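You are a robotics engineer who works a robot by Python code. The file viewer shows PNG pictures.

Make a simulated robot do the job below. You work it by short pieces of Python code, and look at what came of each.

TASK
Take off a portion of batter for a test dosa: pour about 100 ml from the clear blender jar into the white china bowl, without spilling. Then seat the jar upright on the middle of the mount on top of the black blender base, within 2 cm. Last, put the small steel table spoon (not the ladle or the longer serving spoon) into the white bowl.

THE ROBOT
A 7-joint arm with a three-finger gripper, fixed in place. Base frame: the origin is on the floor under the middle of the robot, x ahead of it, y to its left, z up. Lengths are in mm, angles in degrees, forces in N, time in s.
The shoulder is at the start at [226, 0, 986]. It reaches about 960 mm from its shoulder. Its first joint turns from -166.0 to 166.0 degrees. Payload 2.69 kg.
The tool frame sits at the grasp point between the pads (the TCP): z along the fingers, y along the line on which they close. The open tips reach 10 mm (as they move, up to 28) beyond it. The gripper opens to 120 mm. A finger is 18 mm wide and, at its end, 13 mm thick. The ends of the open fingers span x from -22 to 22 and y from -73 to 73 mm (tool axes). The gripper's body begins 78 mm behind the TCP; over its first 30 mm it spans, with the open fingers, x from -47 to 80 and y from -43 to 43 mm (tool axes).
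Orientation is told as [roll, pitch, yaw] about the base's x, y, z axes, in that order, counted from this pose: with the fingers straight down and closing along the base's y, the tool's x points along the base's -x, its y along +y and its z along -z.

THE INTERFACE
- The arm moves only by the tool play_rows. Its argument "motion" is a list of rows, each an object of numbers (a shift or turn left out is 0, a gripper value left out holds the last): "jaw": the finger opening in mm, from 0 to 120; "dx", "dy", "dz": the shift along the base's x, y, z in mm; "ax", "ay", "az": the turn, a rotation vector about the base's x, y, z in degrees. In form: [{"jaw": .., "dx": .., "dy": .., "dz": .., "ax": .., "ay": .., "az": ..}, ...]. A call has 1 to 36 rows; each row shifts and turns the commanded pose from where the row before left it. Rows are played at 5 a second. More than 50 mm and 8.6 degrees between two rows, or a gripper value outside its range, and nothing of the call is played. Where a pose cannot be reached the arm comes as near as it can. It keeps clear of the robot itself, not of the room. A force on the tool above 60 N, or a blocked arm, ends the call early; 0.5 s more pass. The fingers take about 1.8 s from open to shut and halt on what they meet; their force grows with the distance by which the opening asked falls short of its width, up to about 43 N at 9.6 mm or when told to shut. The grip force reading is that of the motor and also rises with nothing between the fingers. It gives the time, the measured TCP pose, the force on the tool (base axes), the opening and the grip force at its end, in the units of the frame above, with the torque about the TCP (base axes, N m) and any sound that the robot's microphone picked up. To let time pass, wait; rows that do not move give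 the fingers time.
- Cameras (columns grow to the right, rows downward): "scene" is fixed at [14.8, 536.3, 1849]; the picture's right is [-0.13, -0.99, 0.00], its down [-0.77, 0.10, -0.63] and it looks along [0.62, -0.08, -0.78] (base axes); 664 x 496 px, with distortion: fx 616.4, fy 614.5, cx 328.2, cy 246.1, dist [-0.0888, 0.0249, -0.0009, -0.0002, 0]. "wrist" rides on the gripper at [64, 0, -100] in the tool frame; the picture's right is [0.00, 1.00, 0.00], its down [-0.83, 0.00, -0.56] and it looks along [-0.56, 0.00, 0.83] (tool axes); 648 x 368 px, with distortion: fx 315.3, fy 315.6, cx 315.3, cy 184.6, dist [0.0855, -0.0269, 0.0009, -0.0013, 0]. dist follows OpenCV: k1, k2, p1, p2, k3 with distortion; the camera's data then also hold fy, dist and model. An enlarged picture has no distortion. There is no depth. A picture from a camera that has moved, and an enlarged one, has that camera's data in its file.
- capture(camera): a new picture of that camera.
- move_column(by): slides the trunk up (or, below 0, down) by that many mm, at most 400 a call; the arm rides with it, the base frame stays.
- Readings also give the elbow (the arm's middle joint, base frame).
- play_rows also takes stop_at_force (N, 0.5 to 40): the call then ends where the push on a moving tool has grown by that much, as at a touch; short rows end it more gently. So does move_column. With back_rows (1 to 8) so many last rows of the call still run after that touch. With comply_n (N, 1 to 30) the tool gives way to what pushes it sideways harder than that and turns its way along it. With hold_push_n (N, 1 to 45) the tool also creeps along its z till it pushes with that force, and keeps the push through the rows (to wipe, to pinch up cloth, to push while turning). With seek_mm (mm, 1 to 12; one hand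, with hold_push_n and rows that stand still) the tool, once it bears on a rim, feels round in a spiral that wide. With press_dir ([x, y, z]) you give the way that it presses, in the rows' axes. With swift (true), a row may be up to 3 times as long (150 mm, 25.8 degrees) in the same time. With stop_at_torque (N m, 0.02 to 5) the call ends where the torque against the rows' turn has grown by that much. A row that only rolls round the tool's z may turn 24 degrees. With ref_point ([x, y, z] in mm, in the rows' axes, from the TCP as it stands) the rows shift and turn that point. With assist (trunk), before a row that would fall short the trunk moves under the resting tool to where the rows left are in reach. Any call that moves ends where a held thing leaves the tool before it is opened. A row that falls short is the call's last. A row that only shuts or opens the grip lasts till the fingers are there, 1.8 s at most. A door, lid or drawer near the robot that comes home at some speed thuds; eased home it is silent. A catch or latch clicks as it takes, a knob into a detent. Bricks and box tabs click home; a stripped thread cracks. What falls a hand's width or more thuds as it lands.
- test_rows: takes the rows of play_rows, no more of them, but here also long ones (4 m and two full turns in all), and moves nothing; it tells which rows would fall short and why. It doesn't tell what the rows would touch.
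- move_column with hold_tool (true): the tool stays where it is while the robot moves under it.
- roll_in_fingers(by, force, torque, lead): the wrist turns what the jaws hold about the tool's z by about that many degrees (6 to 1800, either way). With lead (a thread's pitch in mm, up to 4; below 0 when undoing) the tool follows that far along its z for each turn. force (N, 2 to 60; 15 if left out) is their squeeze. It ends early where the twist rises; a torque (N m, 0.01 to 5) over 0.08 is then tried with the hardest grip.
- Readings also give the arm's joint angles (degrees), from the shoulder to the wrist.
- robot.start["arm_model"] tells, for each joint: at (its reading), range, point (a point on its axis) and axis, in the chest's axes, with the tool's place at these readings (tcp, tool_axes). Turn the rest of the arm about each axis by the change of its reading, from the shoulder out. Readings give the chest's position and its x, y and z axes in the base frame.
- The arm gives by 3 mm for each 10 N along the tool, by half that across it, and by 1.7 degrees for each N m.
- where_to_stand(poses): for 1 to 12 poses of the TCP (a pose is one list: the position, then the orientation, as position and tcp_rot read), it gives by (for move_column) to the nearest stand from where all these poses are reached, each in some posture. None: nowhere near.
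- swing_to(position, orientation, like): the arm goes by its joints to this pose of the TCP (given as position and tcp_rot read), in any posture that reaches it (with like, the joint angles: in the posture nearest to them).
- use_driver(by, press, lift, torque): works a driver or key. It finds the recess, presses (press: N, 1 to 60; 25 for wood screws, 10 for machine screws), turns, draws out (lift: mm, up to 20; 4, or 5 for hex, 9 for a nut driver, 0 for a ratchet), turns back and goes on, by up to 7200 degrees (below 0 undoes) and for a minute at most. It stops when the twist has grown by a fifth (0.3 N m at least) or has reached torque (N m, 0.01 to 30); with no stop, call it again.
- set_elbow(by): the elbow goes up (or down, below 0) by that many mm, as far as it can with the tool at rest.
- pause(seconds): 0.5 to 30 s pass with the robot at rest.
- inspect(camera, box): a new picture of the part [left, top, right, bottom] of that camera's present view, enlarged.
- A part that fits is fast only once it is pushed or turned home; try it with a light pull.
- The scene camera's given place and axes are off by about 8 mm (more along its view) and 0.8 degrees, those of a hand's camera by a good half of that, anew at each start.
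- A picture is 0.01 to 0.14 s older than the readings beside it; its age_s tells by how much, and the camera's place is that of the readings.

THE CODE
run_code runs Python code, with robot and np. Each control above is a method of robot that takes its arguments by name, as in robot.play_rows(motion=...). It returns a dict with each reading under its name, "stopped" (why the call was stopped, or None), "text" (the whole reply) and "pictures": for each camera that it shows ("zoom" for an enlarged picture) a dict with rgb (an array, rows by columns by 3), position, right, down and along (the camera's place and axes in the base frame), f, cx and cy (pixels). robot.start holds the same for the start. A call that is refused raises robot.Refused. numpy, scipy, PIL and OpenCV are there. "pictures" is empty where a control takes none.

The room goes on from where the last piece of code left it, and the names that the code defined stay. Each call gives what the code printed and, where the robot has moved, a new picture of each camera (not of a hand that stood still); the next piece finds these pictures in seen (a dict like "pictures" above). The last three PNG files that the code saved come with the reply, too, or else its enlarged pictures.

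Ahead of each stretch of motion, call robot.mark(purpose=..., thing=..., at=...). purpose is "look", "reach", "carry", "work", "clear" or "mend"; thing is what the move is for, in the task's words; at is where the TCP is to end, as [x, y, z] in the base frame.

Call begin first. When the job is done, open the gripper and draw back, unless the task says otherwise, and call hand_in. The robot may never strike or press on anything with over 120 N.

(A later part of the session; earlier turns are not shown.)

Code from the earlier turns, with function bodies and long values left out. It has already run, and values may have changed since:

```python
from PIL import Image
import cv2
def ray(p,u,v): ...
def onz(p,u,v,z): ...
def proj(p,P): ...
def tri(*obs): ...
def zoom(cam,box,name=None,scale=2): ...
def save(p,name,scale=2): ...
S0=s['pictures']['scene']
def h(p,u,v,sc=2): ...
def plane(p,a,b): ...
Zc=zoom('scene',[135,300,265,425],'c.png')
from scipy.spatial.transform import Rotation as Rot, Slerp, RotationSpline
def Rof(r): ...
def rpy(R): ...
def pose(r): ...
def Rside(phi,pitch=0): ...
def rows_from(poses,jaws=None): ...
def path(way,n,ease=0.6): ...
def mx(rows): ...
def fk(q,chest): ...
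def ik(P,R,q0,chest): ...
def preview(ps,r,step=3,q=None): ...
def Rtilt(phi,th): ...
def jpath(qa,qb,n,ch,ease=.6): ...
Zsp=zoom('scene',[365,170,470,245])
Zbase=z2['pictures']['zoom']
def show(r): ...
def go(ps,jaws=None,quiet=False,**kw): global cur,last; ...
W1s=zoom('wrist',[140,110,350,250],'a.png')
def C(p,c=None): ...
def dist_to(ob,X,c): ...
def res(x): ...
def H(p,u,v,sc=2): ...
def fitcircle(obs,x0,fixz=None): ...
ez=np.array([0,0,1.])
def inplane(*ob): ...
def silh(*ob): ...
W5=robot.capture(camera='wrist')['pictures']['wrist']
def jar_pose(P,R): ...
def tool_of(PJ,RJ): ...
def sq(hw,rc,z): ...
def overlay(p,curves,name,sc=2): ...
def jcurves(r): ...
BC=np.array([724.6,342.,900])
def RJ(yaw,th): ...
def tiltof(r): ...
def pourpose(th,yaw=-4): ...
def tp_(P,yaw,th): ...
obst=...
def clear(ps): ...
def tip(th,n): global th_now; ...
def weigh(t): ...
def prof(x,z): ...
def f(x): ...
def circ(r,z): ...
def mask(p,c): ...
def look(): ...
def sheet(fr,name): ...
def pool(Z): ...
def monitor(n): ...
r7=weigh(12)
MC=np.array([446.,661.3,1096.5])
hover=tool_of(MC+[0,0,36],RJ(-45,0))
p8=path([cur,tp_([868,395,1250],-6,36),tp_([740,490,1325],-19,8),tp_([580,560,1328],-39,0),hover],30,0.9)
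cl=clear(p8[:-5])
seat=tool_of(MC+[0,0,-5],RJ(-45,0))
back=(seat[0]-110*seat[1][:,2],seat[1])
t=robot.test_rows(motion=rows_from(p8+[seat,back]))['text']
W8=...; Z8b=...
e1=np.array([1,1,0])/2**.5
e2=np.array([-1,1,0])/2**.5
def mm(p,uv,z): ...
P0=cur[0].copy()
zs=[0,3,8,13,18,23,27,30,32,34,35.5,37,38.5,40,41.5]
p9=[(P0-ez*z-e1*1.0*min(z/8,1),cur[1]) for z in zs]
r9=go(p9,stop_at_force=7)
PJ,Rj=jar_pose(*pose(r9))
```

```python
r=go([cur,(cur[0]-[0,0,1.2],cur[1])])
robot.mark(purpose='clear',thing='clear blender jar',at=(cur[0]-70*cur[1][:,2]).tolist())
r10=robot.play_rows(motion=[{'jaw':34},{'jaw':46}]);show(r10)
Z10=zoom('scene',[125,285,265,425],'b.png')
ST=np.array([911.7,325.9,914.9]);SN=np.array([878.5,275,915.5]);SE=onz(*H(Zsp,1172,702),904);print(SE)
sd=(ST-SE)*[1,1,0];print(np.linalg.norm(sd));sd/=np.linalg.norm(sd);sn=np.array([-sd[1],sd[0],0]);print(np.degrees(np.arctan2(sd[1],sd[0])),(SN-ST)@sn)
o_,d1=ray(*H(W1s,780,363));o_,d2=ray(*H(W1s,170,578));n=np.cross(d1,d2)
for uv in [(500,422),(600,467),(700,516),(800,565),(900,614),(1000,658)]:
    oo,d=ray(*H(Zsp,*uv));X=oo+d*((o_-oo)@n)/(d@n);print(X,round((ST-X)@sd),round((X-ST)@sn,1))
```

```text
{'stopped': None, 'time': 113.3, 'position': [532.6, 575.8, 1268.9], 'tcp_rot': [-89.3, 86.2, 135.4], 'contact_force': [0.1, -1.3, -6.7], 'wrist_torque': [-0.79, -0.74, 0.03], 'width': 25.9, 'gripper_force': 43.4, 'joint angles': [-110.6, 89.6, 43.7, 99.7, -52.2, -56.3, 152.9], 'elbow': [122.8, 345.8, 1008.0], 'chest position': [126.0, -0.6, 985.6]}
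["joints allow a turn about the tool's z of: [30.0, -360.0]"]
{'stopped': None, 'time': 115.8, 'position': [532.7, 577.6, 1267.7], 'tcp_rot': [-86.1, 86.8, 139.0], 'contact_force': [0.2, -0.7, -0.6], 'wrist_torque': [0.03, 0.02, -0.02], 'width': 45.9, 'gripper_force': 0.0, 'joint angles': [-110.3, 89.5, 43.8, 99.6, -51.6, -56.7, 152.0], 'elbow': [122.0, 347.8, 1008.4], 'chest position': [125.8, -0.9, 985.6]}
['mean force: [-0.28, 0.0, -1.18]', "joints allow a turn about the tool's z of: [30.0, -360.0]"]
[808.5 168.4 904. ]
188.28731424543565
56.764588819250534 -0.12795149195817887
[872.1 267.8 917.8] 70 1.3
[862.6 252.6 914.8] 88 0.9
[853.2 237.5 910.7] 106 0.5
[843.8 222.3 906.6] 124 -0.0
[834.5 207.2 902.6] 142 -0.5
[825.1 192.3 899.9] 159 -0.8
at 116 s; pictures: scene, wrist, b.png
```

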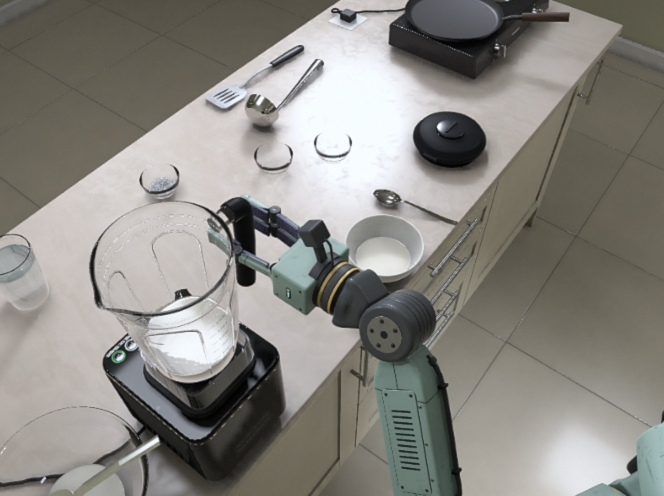

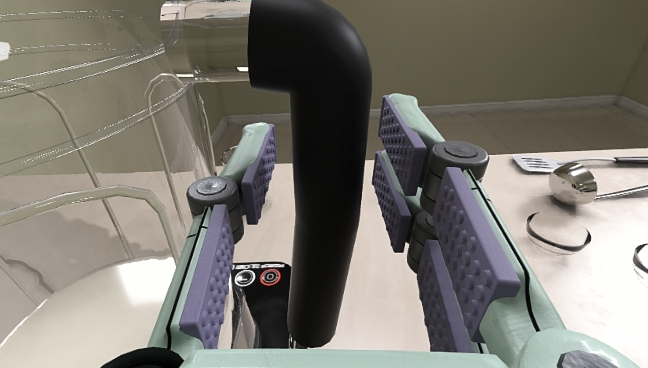

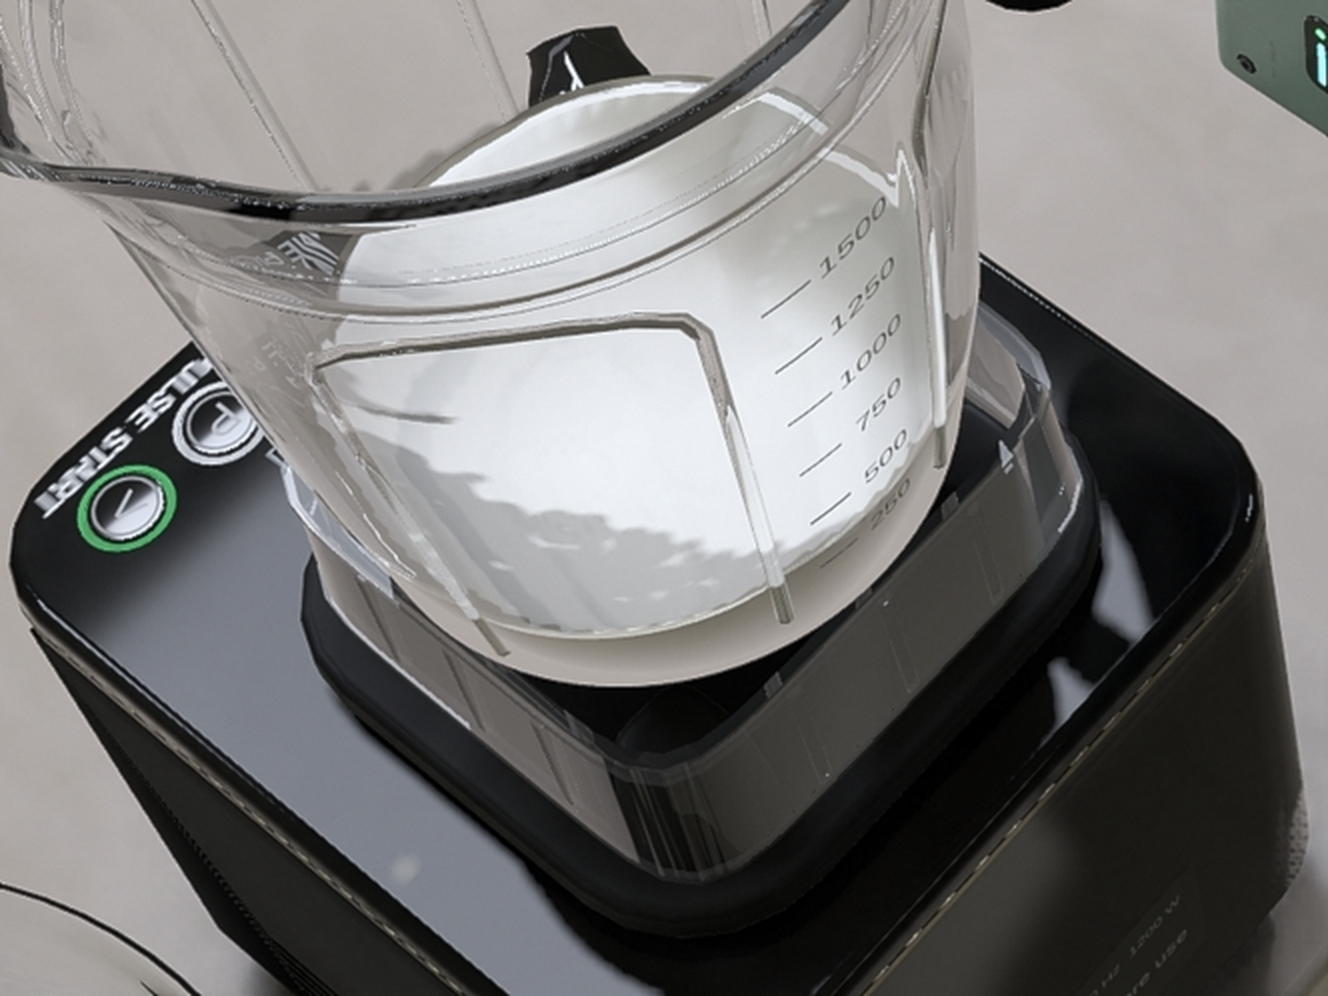

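```python
cur=pose(r10)
SG=(ST-117*sd)*[1,1,0];RS=Rside(56.8,90)
back=(cur[0]-66*e1,cur[1])
pa=path([cur,back],4,0.5)
hov=(SG+[0,0,975],RS)
mid=(np.array([560,410,1230.]),Rside(45,25))
pb=path([back,mid,(np.array([800,250,1060.]),Rside(54,78)),hov],22,0.7)
for P,R in pb[:8]:
    tipp=P+27*R[:,2]-MC;print(round(tipp@e1),round(tipp@e2),end=' | ')
print(mx(rows_from(pb)))
later=[(SG+[0,0,928],RS),(SG+[0,0,1020],RS),(np.array([770,280,1030.]),Rside(115,115)),(np.array([770,280,990.]),Rside(120,125))]
t=robot.test_rows(motion=rows_from(pa)+rows_from(pb+later))['text'];print(t)
preview(pa+pb+later,r10,3)
if 'every row' in t:
    robot.mark(purpose='clear',thing='clear blender jar',at=back[0].tolist())
    r=go(pa,quiet=True)
    if r['stopped'] is None:
        robot.mark(purpose='reach',thing='small steel table spoon',at=(SG+[0,0,929]).tolist())
        r11=go(pb,np.linspace(46,36,len(pb)))
        W11=robot.capture(camera='wrist')['pictures']['wrist'];save(W11,'a.png')
        Z11=zoom('scene',[365,165,475,250],'b.png')
```

```text
-37 -120 | -40 -128 | -43 -138 | -47 -150 | -52 -166 | -58 -186 | -65 -211 | -71 -240 | (np.float64(47.4567065619195), np.float64(7.586550258950182))
every row is in reach
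0 [ 532.7  577.6 1267.7] [-110.2   89.5   43.8   99.5  -51.6  -56.6  152.1] el [ 124.3  345.6 1008. ] wr [ 366.5  410.9 1268.6] 0.0
3 [ 494.   538.9 1267.7] [-115.8   87.9   40.9  108.2  -54.3  -60.7  150.1] el [ 89.6 333.9 999.1] wr [ 327.8  372.2 1268.6] 0.0
6 [ 489.7  523.3 1266.2] [-116.8   88.5   40.2  110.4  -55.7  -63.3  148.7] el [  83.6  331.2 1003.3] wr [ 323.6  356.6 1272.8] 0.0
9 [ 507.5  488.1 1258. ] [-115.7   93.1   40.1  112.1  -59.6  -71.1  143.7] el [  91.1  331.6 1031.9] wr [ 343.   322.9 1291.2] 0.0
12 [ 548.3  423.7 1236.6] [-110.6  102.2   41.1  111.6  -68.8  -84.2  134.5] el [ 125.7  331.4 1087.6] wr [ 393.3  269.  1322.8] 0.0
15 [ 627.8  351.2 1191.7] [-95.5 113.1  49.5 101.1 -80.6 -97.3 123.9] el [ 221.9  322.4 1147.8] wr [ 506.3  225.2 1349.1] 0.0
18 [ 731.3  286.3 1124.1] [ -71.   116.    64.5   80.   -88.2 -106.2  117.8] el [ 359.3  288.3 1157.1] wr [ 663.4  206.1 1334.7] 0.0
21 [ 803.   248.5 1056.3] [ -52.8  111.7   73.    58.7  -90.1 -110.1  118.5] el [ 452.5  242.3 1128.1] wr [ 775.9  211.1 1287.1] 0.0
24 [ 834.4  233.4 1003.2] [ -45.   107.4   75.8   47.2  -90.4 -110.2  120.1] el [ 491.2  216.  1101.2] wr [ 826.   221.3 1238.1] 0.0
27 [847.6 228.  975. ] [ -41.2  105.2   77.    40.7  -90.4 -109.9  121.9] el [ 508.4  200.6 1087.6] wr [ 847.5  228.1 1210.4] 0.0
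30 [ 770.  280. 1030.] [ -62.4  102.6   64.6   53.1 -110.1 -108.1   62.7] el [ 415.5  292.8 1078.6] wr [ 728.   370.2 1243.4] 0.1
31 [770. 280. 990.] [ -68.7   93.9   61.9   62.8 -112.5  -99.8   56.8] el [ 385.1  321.3 1026.5] wr [ 702.4  396.9 1182.8] 0.0
{'stopped': None, 'time': 121.9, 'position': [845.3, 228.5, 975.6], 'tcp_rot': [0.2, 0.4, -123.6], 'contact_force': [-0.2, -0.7, 0.0], 'wrist_torque': [0.02, -0.02, -0.01], 'width': 36.4, 'gripper_force': 0.1, 'joint angles': [-41.6, 103.7, 73.2, 42.5, -86.8, -111.1, 121.4], 'elbow': [506.1, 209.0, 1082.1], 'chest position': [125.6, -0.9, 986.1]}
["joints allow a turn about the tool's z of: [50.0, -290.0]"]
at 122 s; pictures: scene, wrist, a.png, b.png
```

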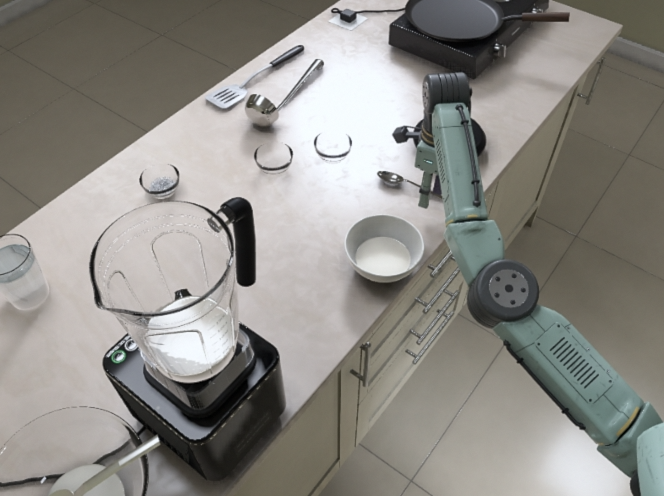

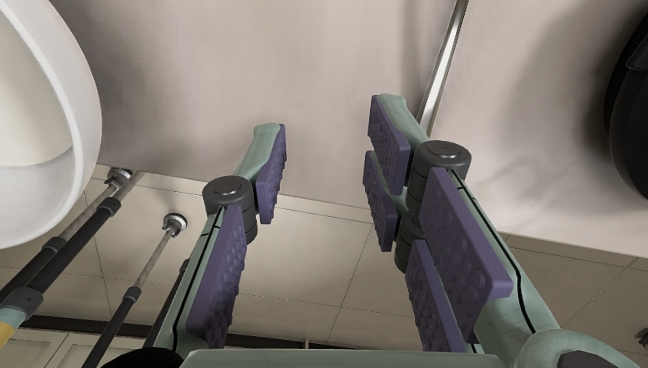

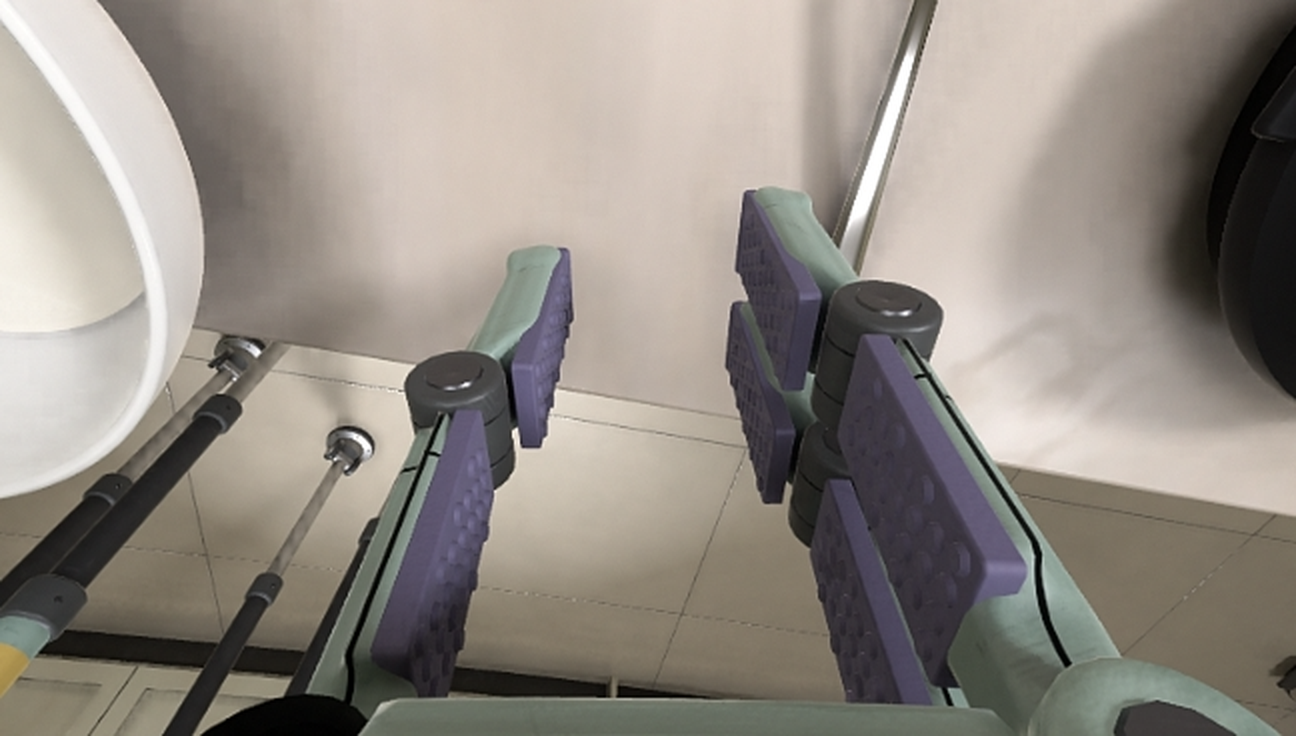

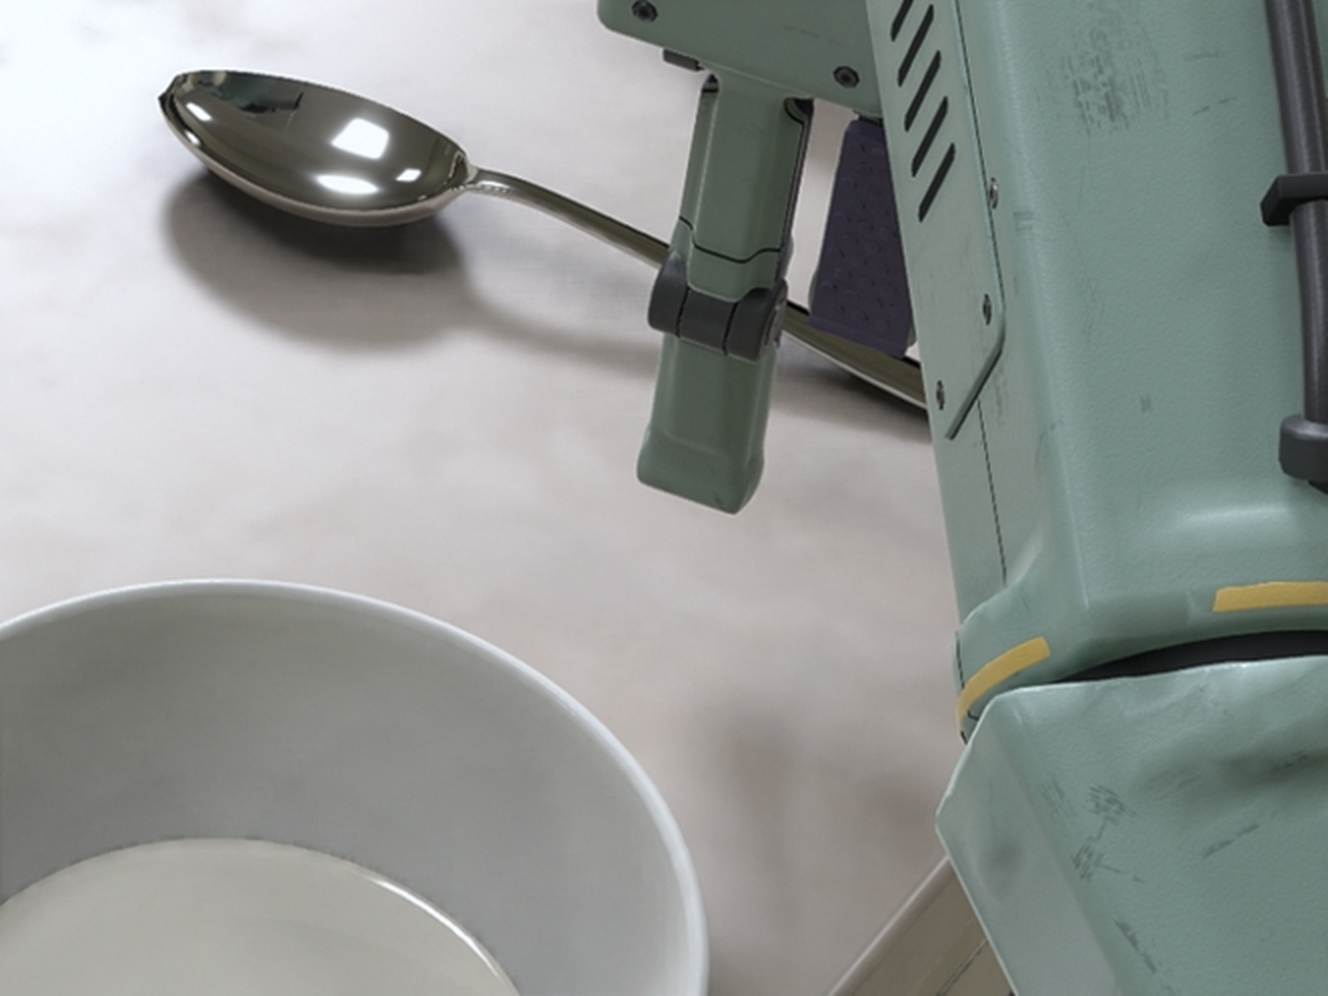

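```python
r11=robot.pause(seconds=1.5);show(r11)
W11=robot.capture(camera='wrist')['pictures']['wrist'];S11=robot.capture(camera='scene')['pictures']['scene']
W11z=zoom('wrist',[330,0,590,150],'a.png')
Z11b=zoom('scene',[365,150,475,235],'b.png')
d=np.abs(cv2.GaussianBlur(S11['rgb'].astype(float),(0,0),1)-cv2.GaussianBlur(S0['rgb'].astype(float),(0,0),1))
Image.fromarray(np.hstack([S11['rgb'],np.clip(d*3,0,255).astype(np.uint8)])).save('c.png')
```

```text
{'stopped': None, 'time': 123.6, 'position': [845.4, 228.6, 975.5], 'tcp_rot': [0.2, 0.4, -123.6], 'contact_force': [0.6, 0.1, -0.3], 'wrist_torque': [-0.02, 0.01, 0.0], 'width': 36.4, 'gripper_force': 0.0, 'joint angles': [-41.7, 103.7, 73.1, 42.6, -86.7, -111.1, 121.3], 'elbow': [506.1, 209.0, 1082.1], 'chest position': [125.7, -0.9, 986.0]}
['mean force: [-0.15, 0.01, 0.27]']
at 124 s; pictures: scene, wrist, a.png, b.png, c.png
```

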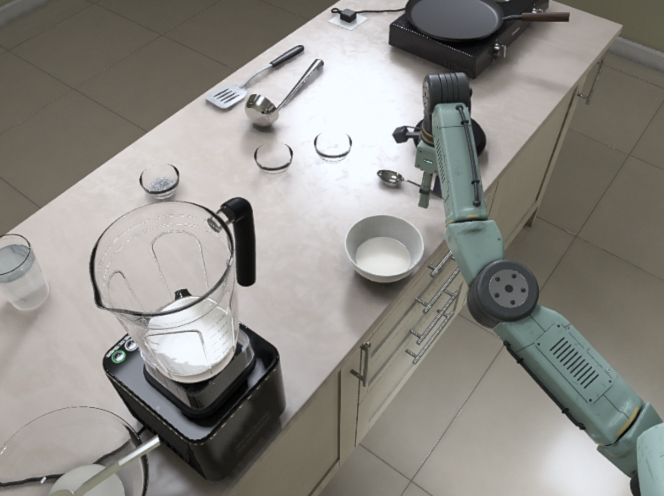

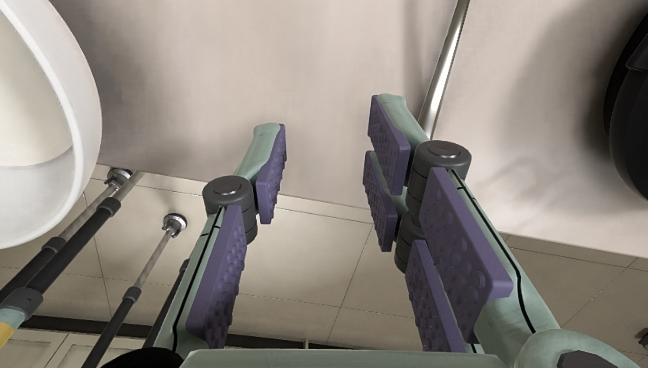

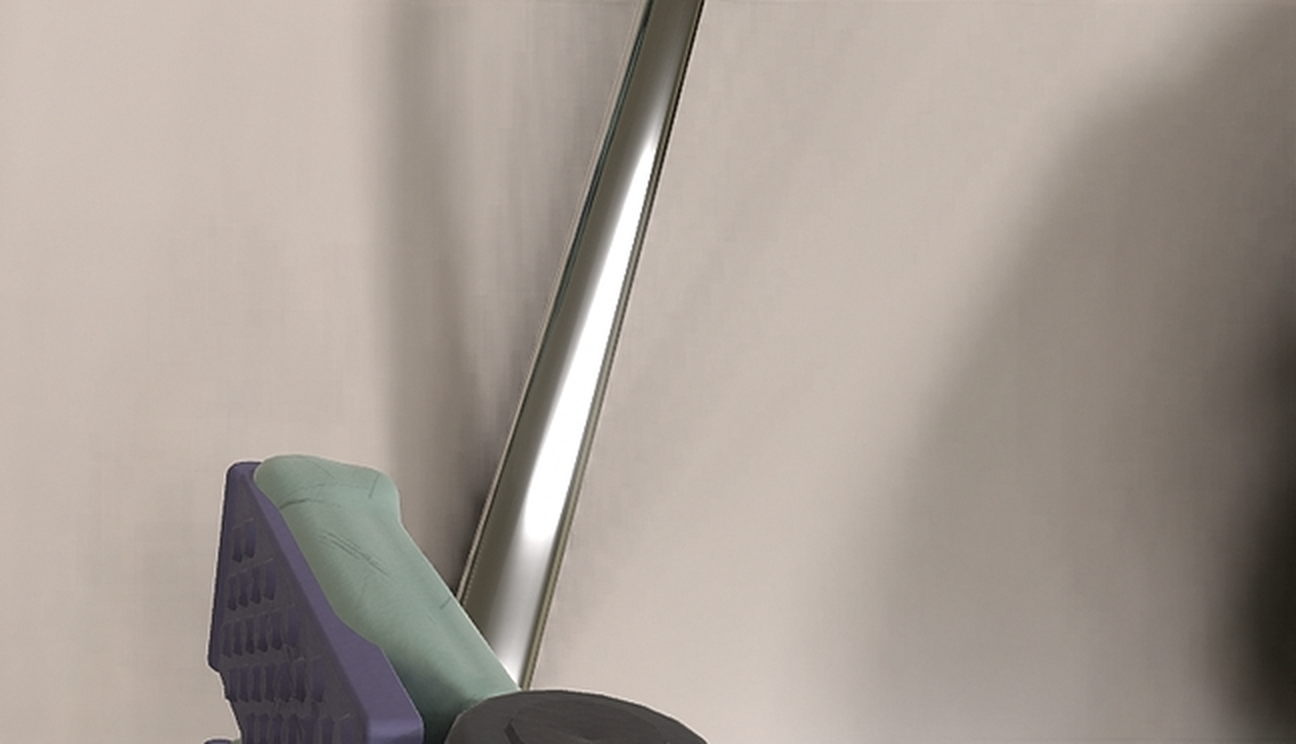

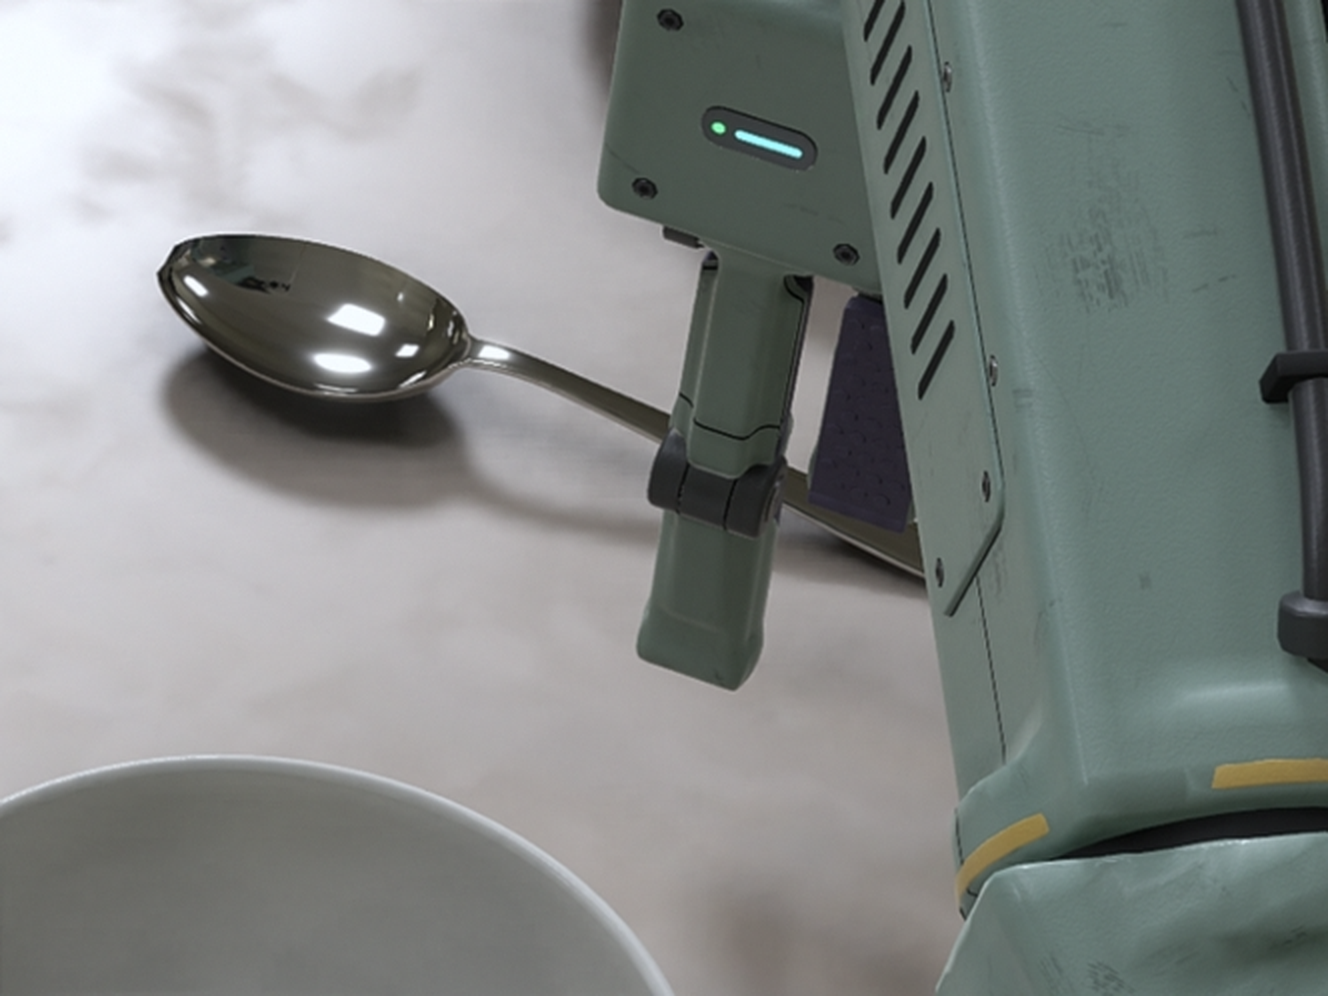

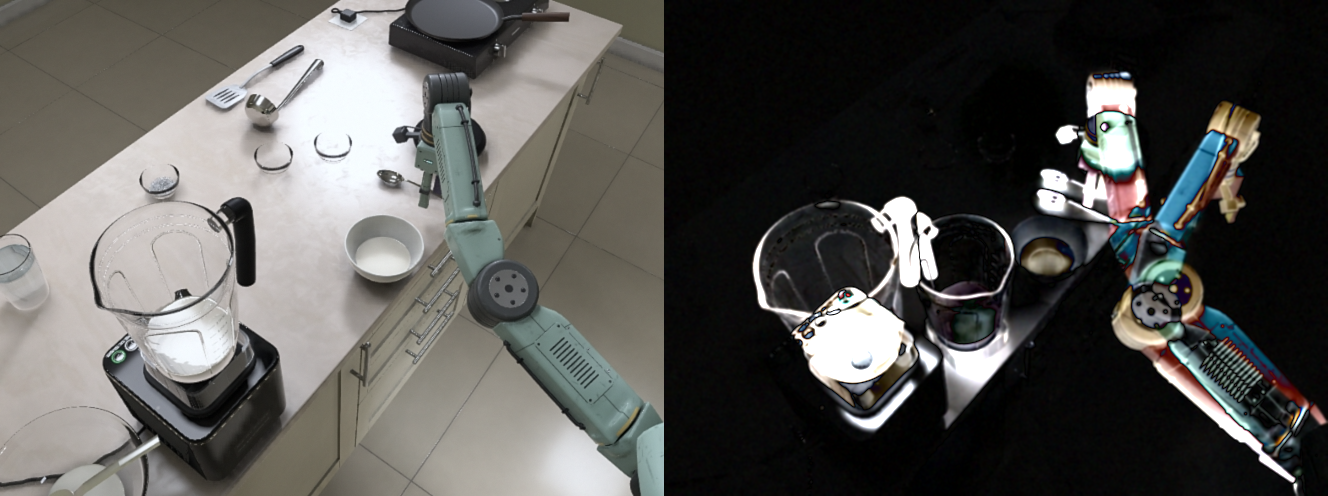

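```python
r11=robot.pause(seconds=1)
W11y=zoom('wrist',[330,0,590,150]);Z11c=zoom('scene',[365,150,475,235])
for A_,B_ in ((W11y,W11z),(Z11c,Z11b)):
    print((np.abs(A_['rgb'].astype(float)-B_['rgb']).max(2)>40).sum())
ST2=onz(*H(Z11b,166,260),914.9);SN2=onz(*H(Z11b,470,350),915.5);print(ST2,SN2,np.linalg.norm(ST2-SN2))
sd2=(ST2-SN2)*[1,1,0];sd2/=np.linalg.norm(sd2);print(np.degrees(np.arctan2(sd2[1],sd2[0])))
Xs=[]
for uv in [(672,0),(615,200),(562,400),(506,600)]:
    z=910
    for k in range(4):
        X=onz(*H(W11z,*uv),z);s_=(ST2-X)@sd2;z=np.interp(s_,[70,88,106,124,142,159],[917.8,915,911.3,907.6,904.2,902])
    Xs.append(X);print(X,round(s_),round(np.cross(sd2,X-ST2)[2],1))
Xs=np.array(Xs);dd=Xs[0]-Xs[-1];print(np.degrees(np.arctan2(dd[1],dd[0])))
print('width',np.linalg.norm(onz(*H(W11z,560,270),909)-onz(*H(W11z,633,288),909)))
# finger tip depth at this opening
P,R=pose(r11)
for uv,x in (((750,191),21.5),((566,249),8.5)):
    oo,d=ray(*H(W11,*uv));oo=R.T@(oo-P);d=R.T@d;print(oo+d*(x-oo[0])/d[0])
print('black box edge',onz(*H(W11,1205,200),920),[onz(*H(S0,*uv),950) for uv in [(826,272),(972,285)]])
```

```text
0
0
[969.6 307.6 914.9] [937.8 256.1 915.5] 60.51277838729916
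58.26664868375648
[924.  238.2 915.8] 83 2.3
[914.7 224.1 912.6] 100 2.8
[904.1 207.  908.4] 120 2.8
[890.9 186.7 903.9] 144 3.4
57.225537773044984
width 7.885486331189687
[21.5 20.1 23.7]
[  8.5 -17.7  24.5]
black box edge [963.3 159.8 920. ] [array([1037.2,  217.4,  950. ]), array([995. ,  61.6, 950. ])]
at 125 s; pictures: scene, wrist, 143_zoom.png, 144_zoom.png
```

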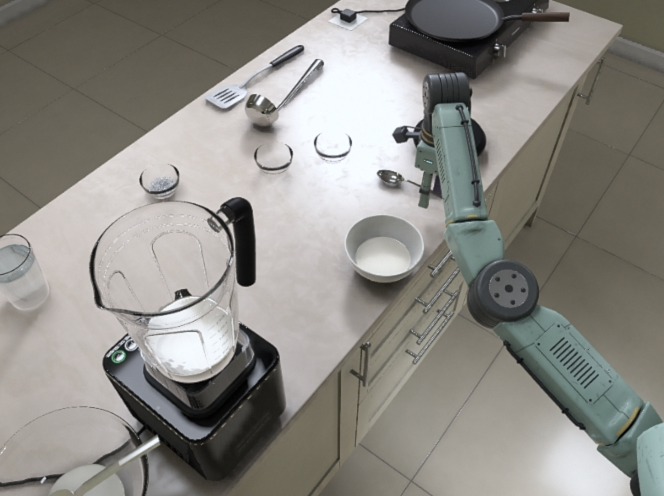

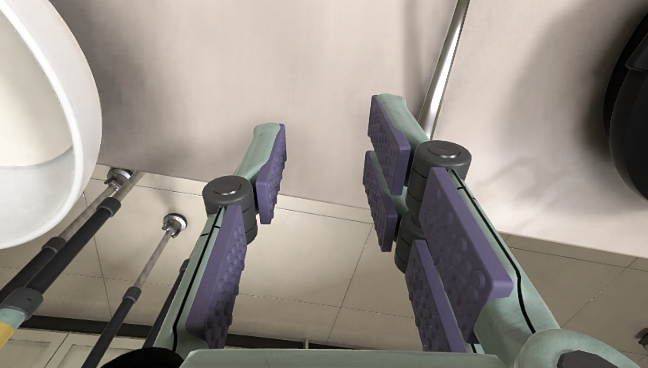

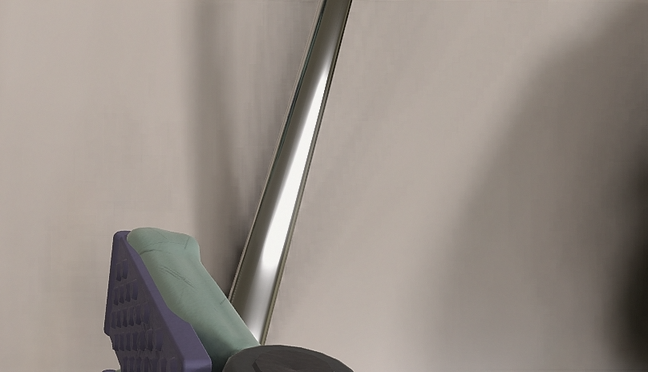

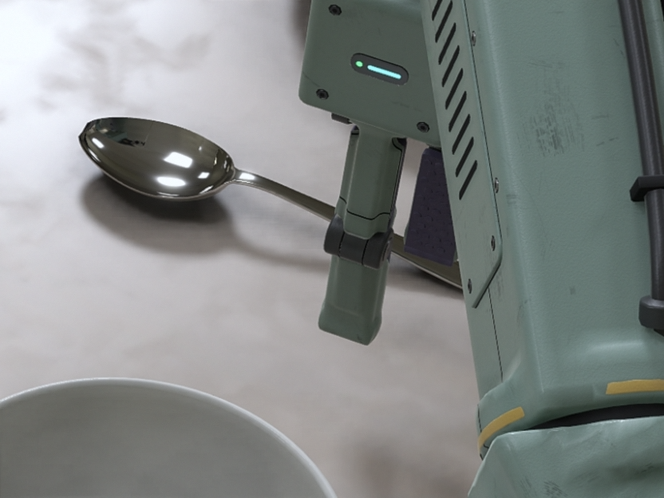

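```python
for j,uv in ((120,(72,457)),(80.3,(295,387)),(47.3,(415,373)),(36.4,(454,372)),(25.5,(491,373))):
    oo,d=ray(*H(W11,*uv));oo=R.T@(oo-P);d=R.T@d;print(j,oo+d*(10-oo[0])/d[0])
RS2=Rside(57.5,82)
tipc=np.array([908.5,213.3,903.8]);PS=tipc-25.5*RS2[:,2];print(PS)
cur=pose(r11)
pc=path([cur,(PS+[-10,3,33],Rside(57.5,83.5)),(PS+[0,0,16],RS2)],7,0.7)
t=robot.test_rows(motion=rows_from(pc+[(PS-[0,0,3],RS2),(PS+[-15,0,60],RS2)]))['text'];print(t)
if 'every row' in t:
    robot.mark(purpose='reach',thing='small steel table spoon',at=PS.tolist())
    r12=go(pc,np.linspace(36,30,len(pc)))
    W12=robot.capture(camera='wrist')['pictures']['wrist'];save(W12,'a.png')
```

```text
120 [ 10.  -70.  -43.2]
80.3 [ 10.  -50.7 -28.7]
47.3 [ 10.  -35.2 -25. ]
36.4 [ 10.  -29.6 -24.6]
25.5 [ 10.  -24.1 -24.8]
[906.6 210.3 929.1]
every row is in reach
{'stopped': None, 'time': 126.5, 'position': [907.2, 210.4, 943.6], 'tcp_rot': [0.2, 7.9, -122.3], 'contact_force': [0.4, -0.2, 0.1], 'wrist_torque': [0.04, -0.01, 0.02], 'width': 30.2, 'gripper_force': 0.1, 'joint angles': [-30.3, 102.7, 77.2, 29.4, -78.5, -102.8, 124.1], 'elbow': [543.0, 147.3, 1073.6], 'chest position': [126.1, -1.3, 985.1]}
["joints allow a turn about the tool's z of: [40.0, -300.0]"]
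at 126 s; pictures: scene, wrist, a.png
```

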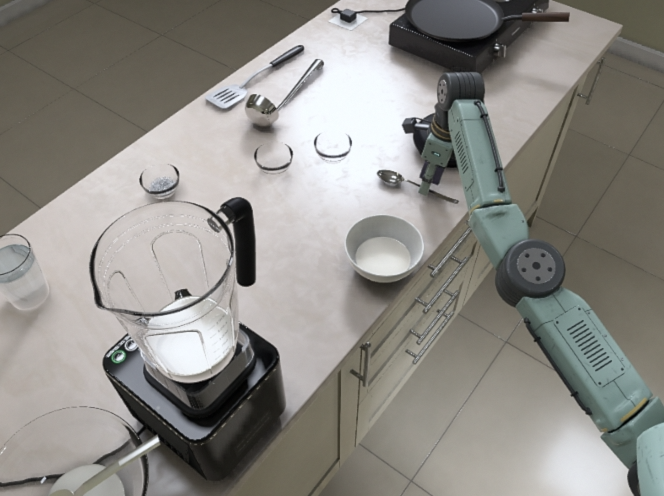

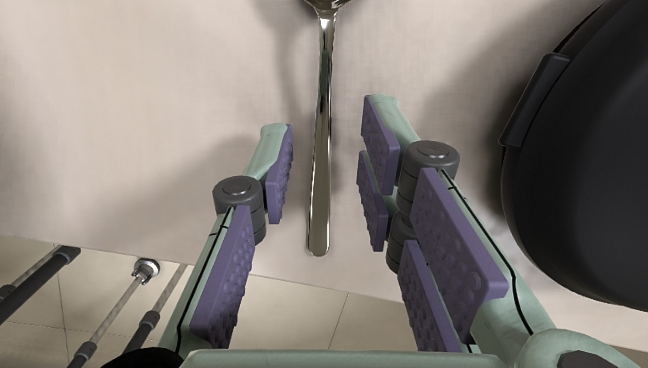

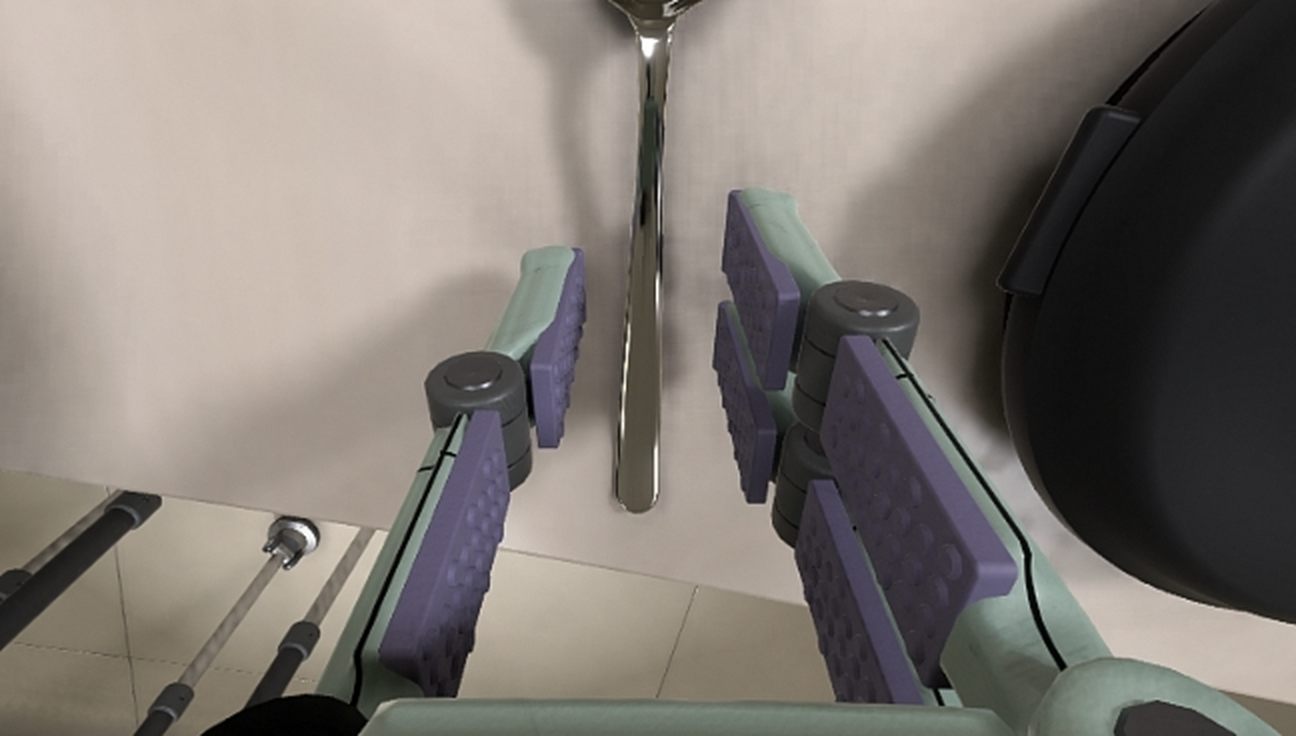

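```python
cur=pose(r12)
pd_=[(cur[0]-ez*z,cur[1]) for z in (0,4,8,11,13.5,15.3)]
r13=go(pd_,stop_at_force=3)
r13=robot.play_rows(motion=[{'jaw':14},{'jaw':2},{'jaw':2}]);show(r13)
W13=robot.capture(camera='wrist')['pictures']['wrist'];save(W13,'a.png')
Z13=zoom('scene',[365,150,475,235],'b.png')
```

```text
{'stopped': "stopped in row 5: the force on the tool changed by as much as was asked; the commanded pose now lies on the row's line, as far along as the tool got", 'time': 128.3, 'position': [907.0, 209.5, 932.0], 'tcp_rot': [0.3, 7.8, -122.2], 'contact_force': [-0.9, -0.3, 0.6], 'wrist_torque': [0.01, -0.03, -0.01], 'width': 30.2, 'gripper_force': 0.0, 'joint angles': [-31.8, 101.3, 76.8, 32.4, -78.3, -102.3, 122.7], 'elbow': [542.9, 154.9, 1065.1], 'chest position': [126.1, -1.1, 985.1]}
["joints allow a turn about the tool's z of: [50.0, -290.0]", "stopped in row 5: the force on the tool changed by as much as was asked; the commanded pose now lies on the row's line, as far along as the tool got"]
{'stopped': None, 'time': 129.8, 'position': [907.0, 209.5, 931.9], 'tcp_rot': [0.3, 7.8, -122.2], 'contact_force': [0.4, 0.5, 0.1], 'wrist_torque': [-0.03, -0.01, 0.01], 'width': 9.1, 'gripper_force': 43.1, 'joint angles': [-31.8, 101.3, 76.8, 32.4, -78.3, -102.3, 122.7], 'elbow': [542.9, 154.9, 1065.1], 'chest position': [126.1, -1.1, 985.1]}
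['mean force: [-0.04, -0.05, -0.21]', "joints allow a turn about the tool's z of: [50.0, -290.0]"]
at 130 s; pictures: scene, wrist, a.png, b.png
```

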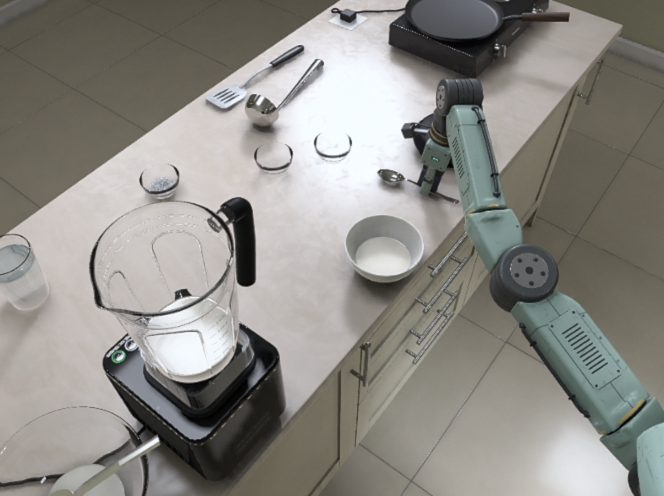

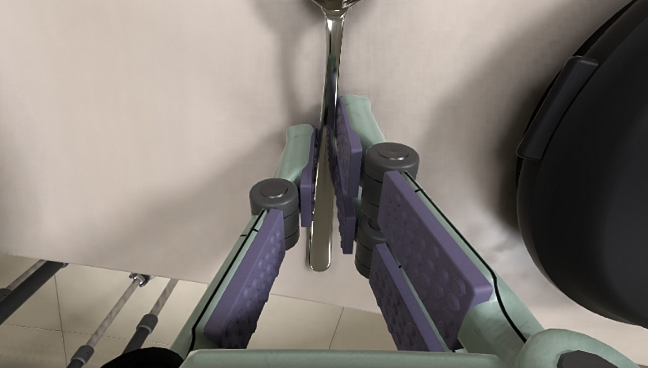

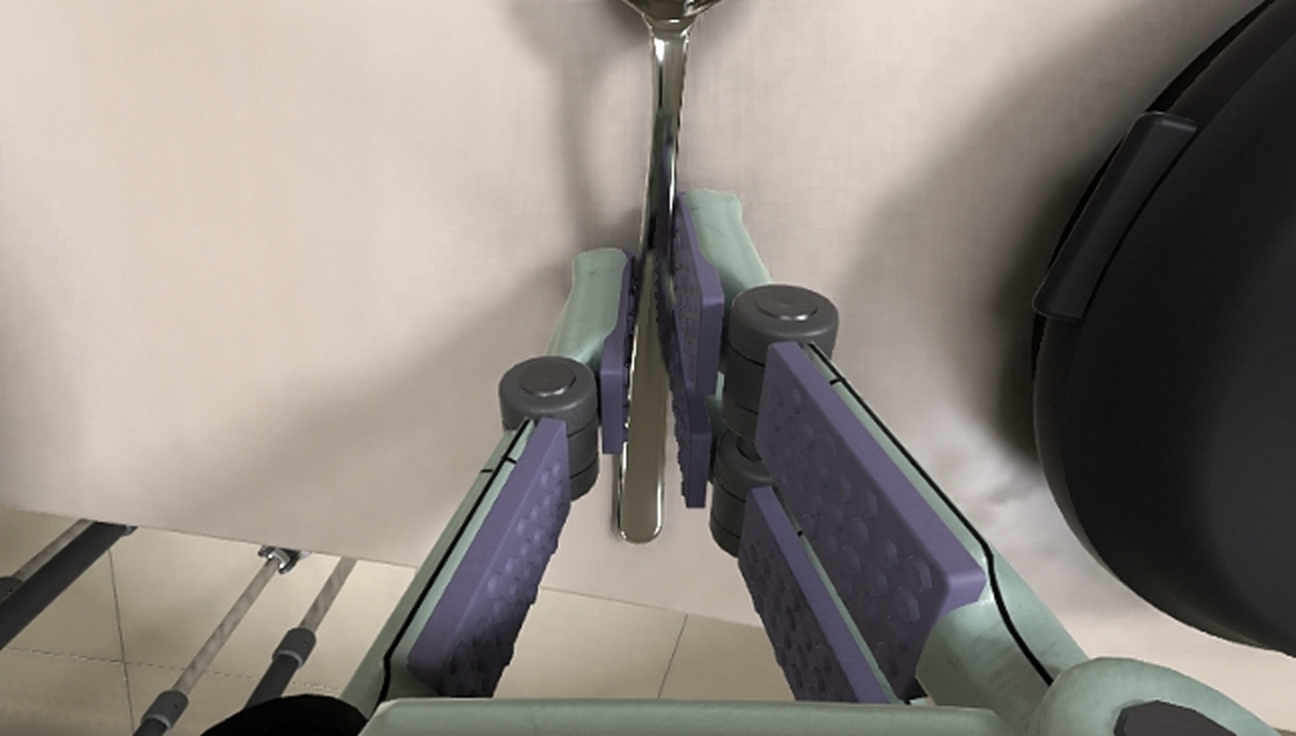

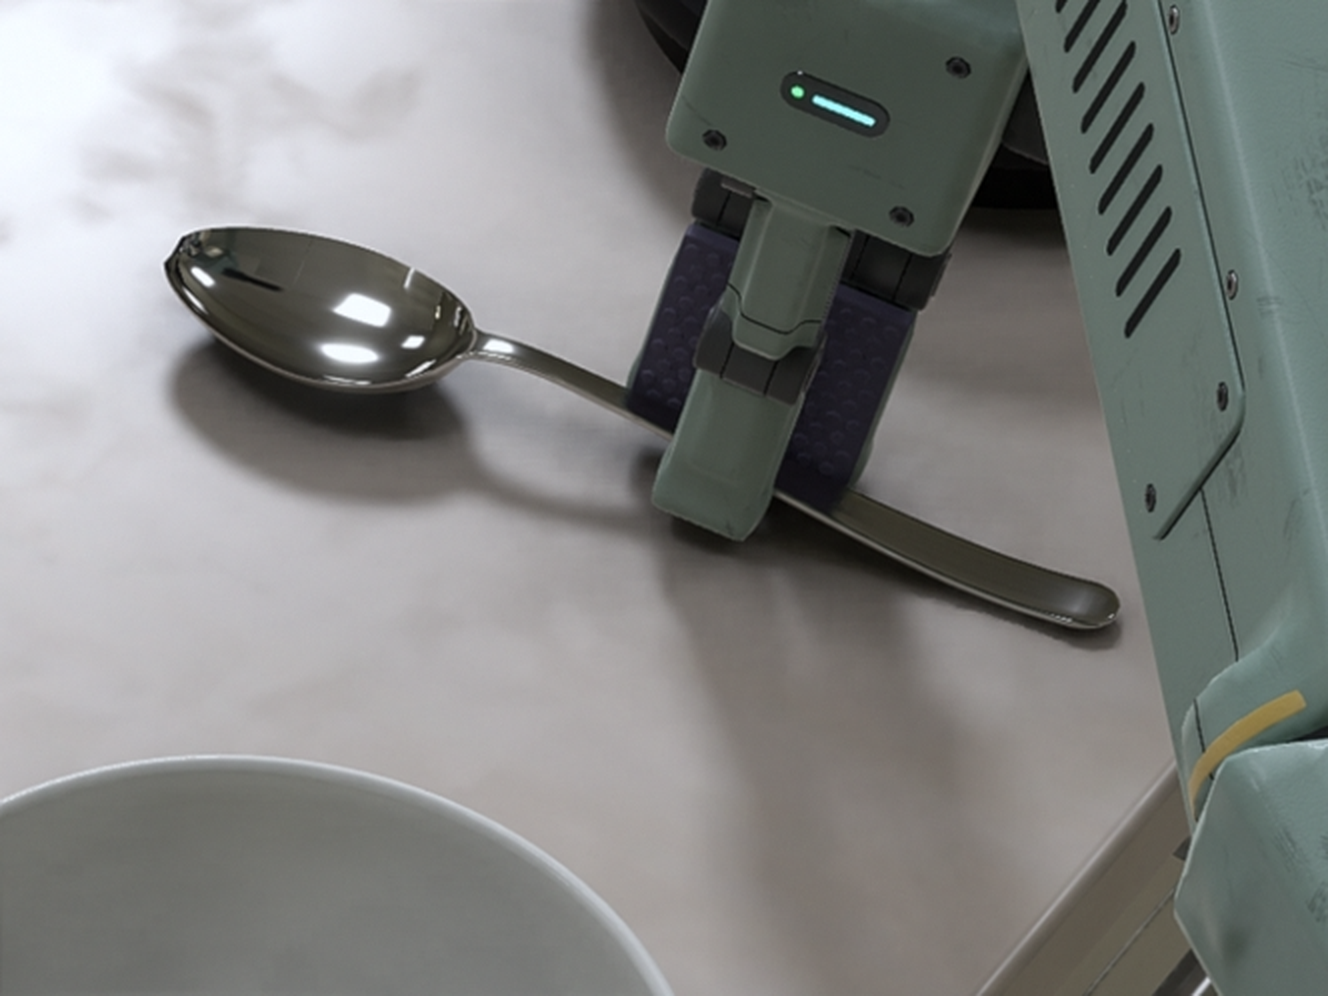

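```python
P13,R13=pose(r13);cur=(P13,R13)
ST3=onz(*H(Z13,172,250),914.9);SE3=onz(*H(Z13,1120,607),905);sd3=(ST3-SE3)*[1,1,0];print(ST3,np.linalg.norm(sd3));sd3/=np.linalg.norm(sd3);sn3=np.cross(ez,sd3)
prof_s=[(0,914,3),(10,908,8),(20,903,8),(33,900,5),(20,914,18),(35,914,20),(45,903,8),(55,910,5),(61,914,3),(70,916,3),(88,913,3),(106,909,4),(124,905.5,5),(142,902,6),(159,900,7),(188,905,5)]
SP=np.array([(ST3*[1,1,0]-a*sd3+k*w*sn3+z*ez-P13)@R13 for a,z,w in prof_s for k in (0,-1,1)])
yaw=118;RF=Rside(yaw,117);u_=np.array([np.cos(np.radians(yaw)),np.sin(np.radians(yaw)),0])
PF=BC+31*u_+[0,0,11.5]-RF@SP[0];print(PF)
FT=np.array([[x,y,27.5] for x in np.arange(-22,23,2) for y in (5,16)]+[[x,y,27.5] for x in np.arange(-9,10,2) for y in (-5,-16)])
bp=np.array([(0,907),(32,908),(35,911),(52,925),(63,943),(71,967),(73,968),(75,967),(68,940),(55,920),(38,906),(38,900),(400,900)]);bp=np.vstack([a+(b-a)*np.linspace(0,1,60)[:,None] for a,b in zip(bp[:-1],bp[1:])])
def dbowl(X):
    rz=np.c_[np.hypot(X[:,0]-BC[0],X[:,1]-BC[1]),X[:,2]];return np.linalg.norm(rz[:,None]-bp[None],axis=2).min(1)
print('final',dbowl(SP@RF.T+PF)[::3],dbowl(FT@RF.T+PF).min())
pe=path([cur,(P13+[-10,3,45],Rside(59,82)),(np.array([815,250,1055.]),Rside(97,100)),(PF+[0,0,25]-6*u_,RF)],18,0.8)
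print([round(dbowl(SP@R.T+P).min()) for P,R in pe],mx(rows_from(pe)))
up=(PF+[10,-15,110],Rside(yaw,105))
t=robot.test_rows(motion=rows_from(pe+[(PF,RF),up]))['text'];print(t)
```

```text
[972.1 306.  914.9] 188.2235977080826
[747.  292.4 992.6]
final [ 3.2  4.7  6.6 11.7 15.4 24.4 20.8 32.1 37.3 37.4 25.7 11.7  7.8 23.5
 40.3 69.5] 1.6517699262869794
[1, 6, 15, 28, 43, 56, 71, 84, 74, 56, 37, 26, 21, 25, 31, 33, 31, 28, 26] (np.float64(22.021719871244265), np.float64(9.413425093939912))
would fall short: row 8, 9, 10 (row 8: the arm is stretched; short by 7.0 mm and 3.0 degrees; another posture of the arm reaches the last pose; with assist the robot looks for a place from which the rows are in reach)
at 130 s; pictures: scene, wrist
```

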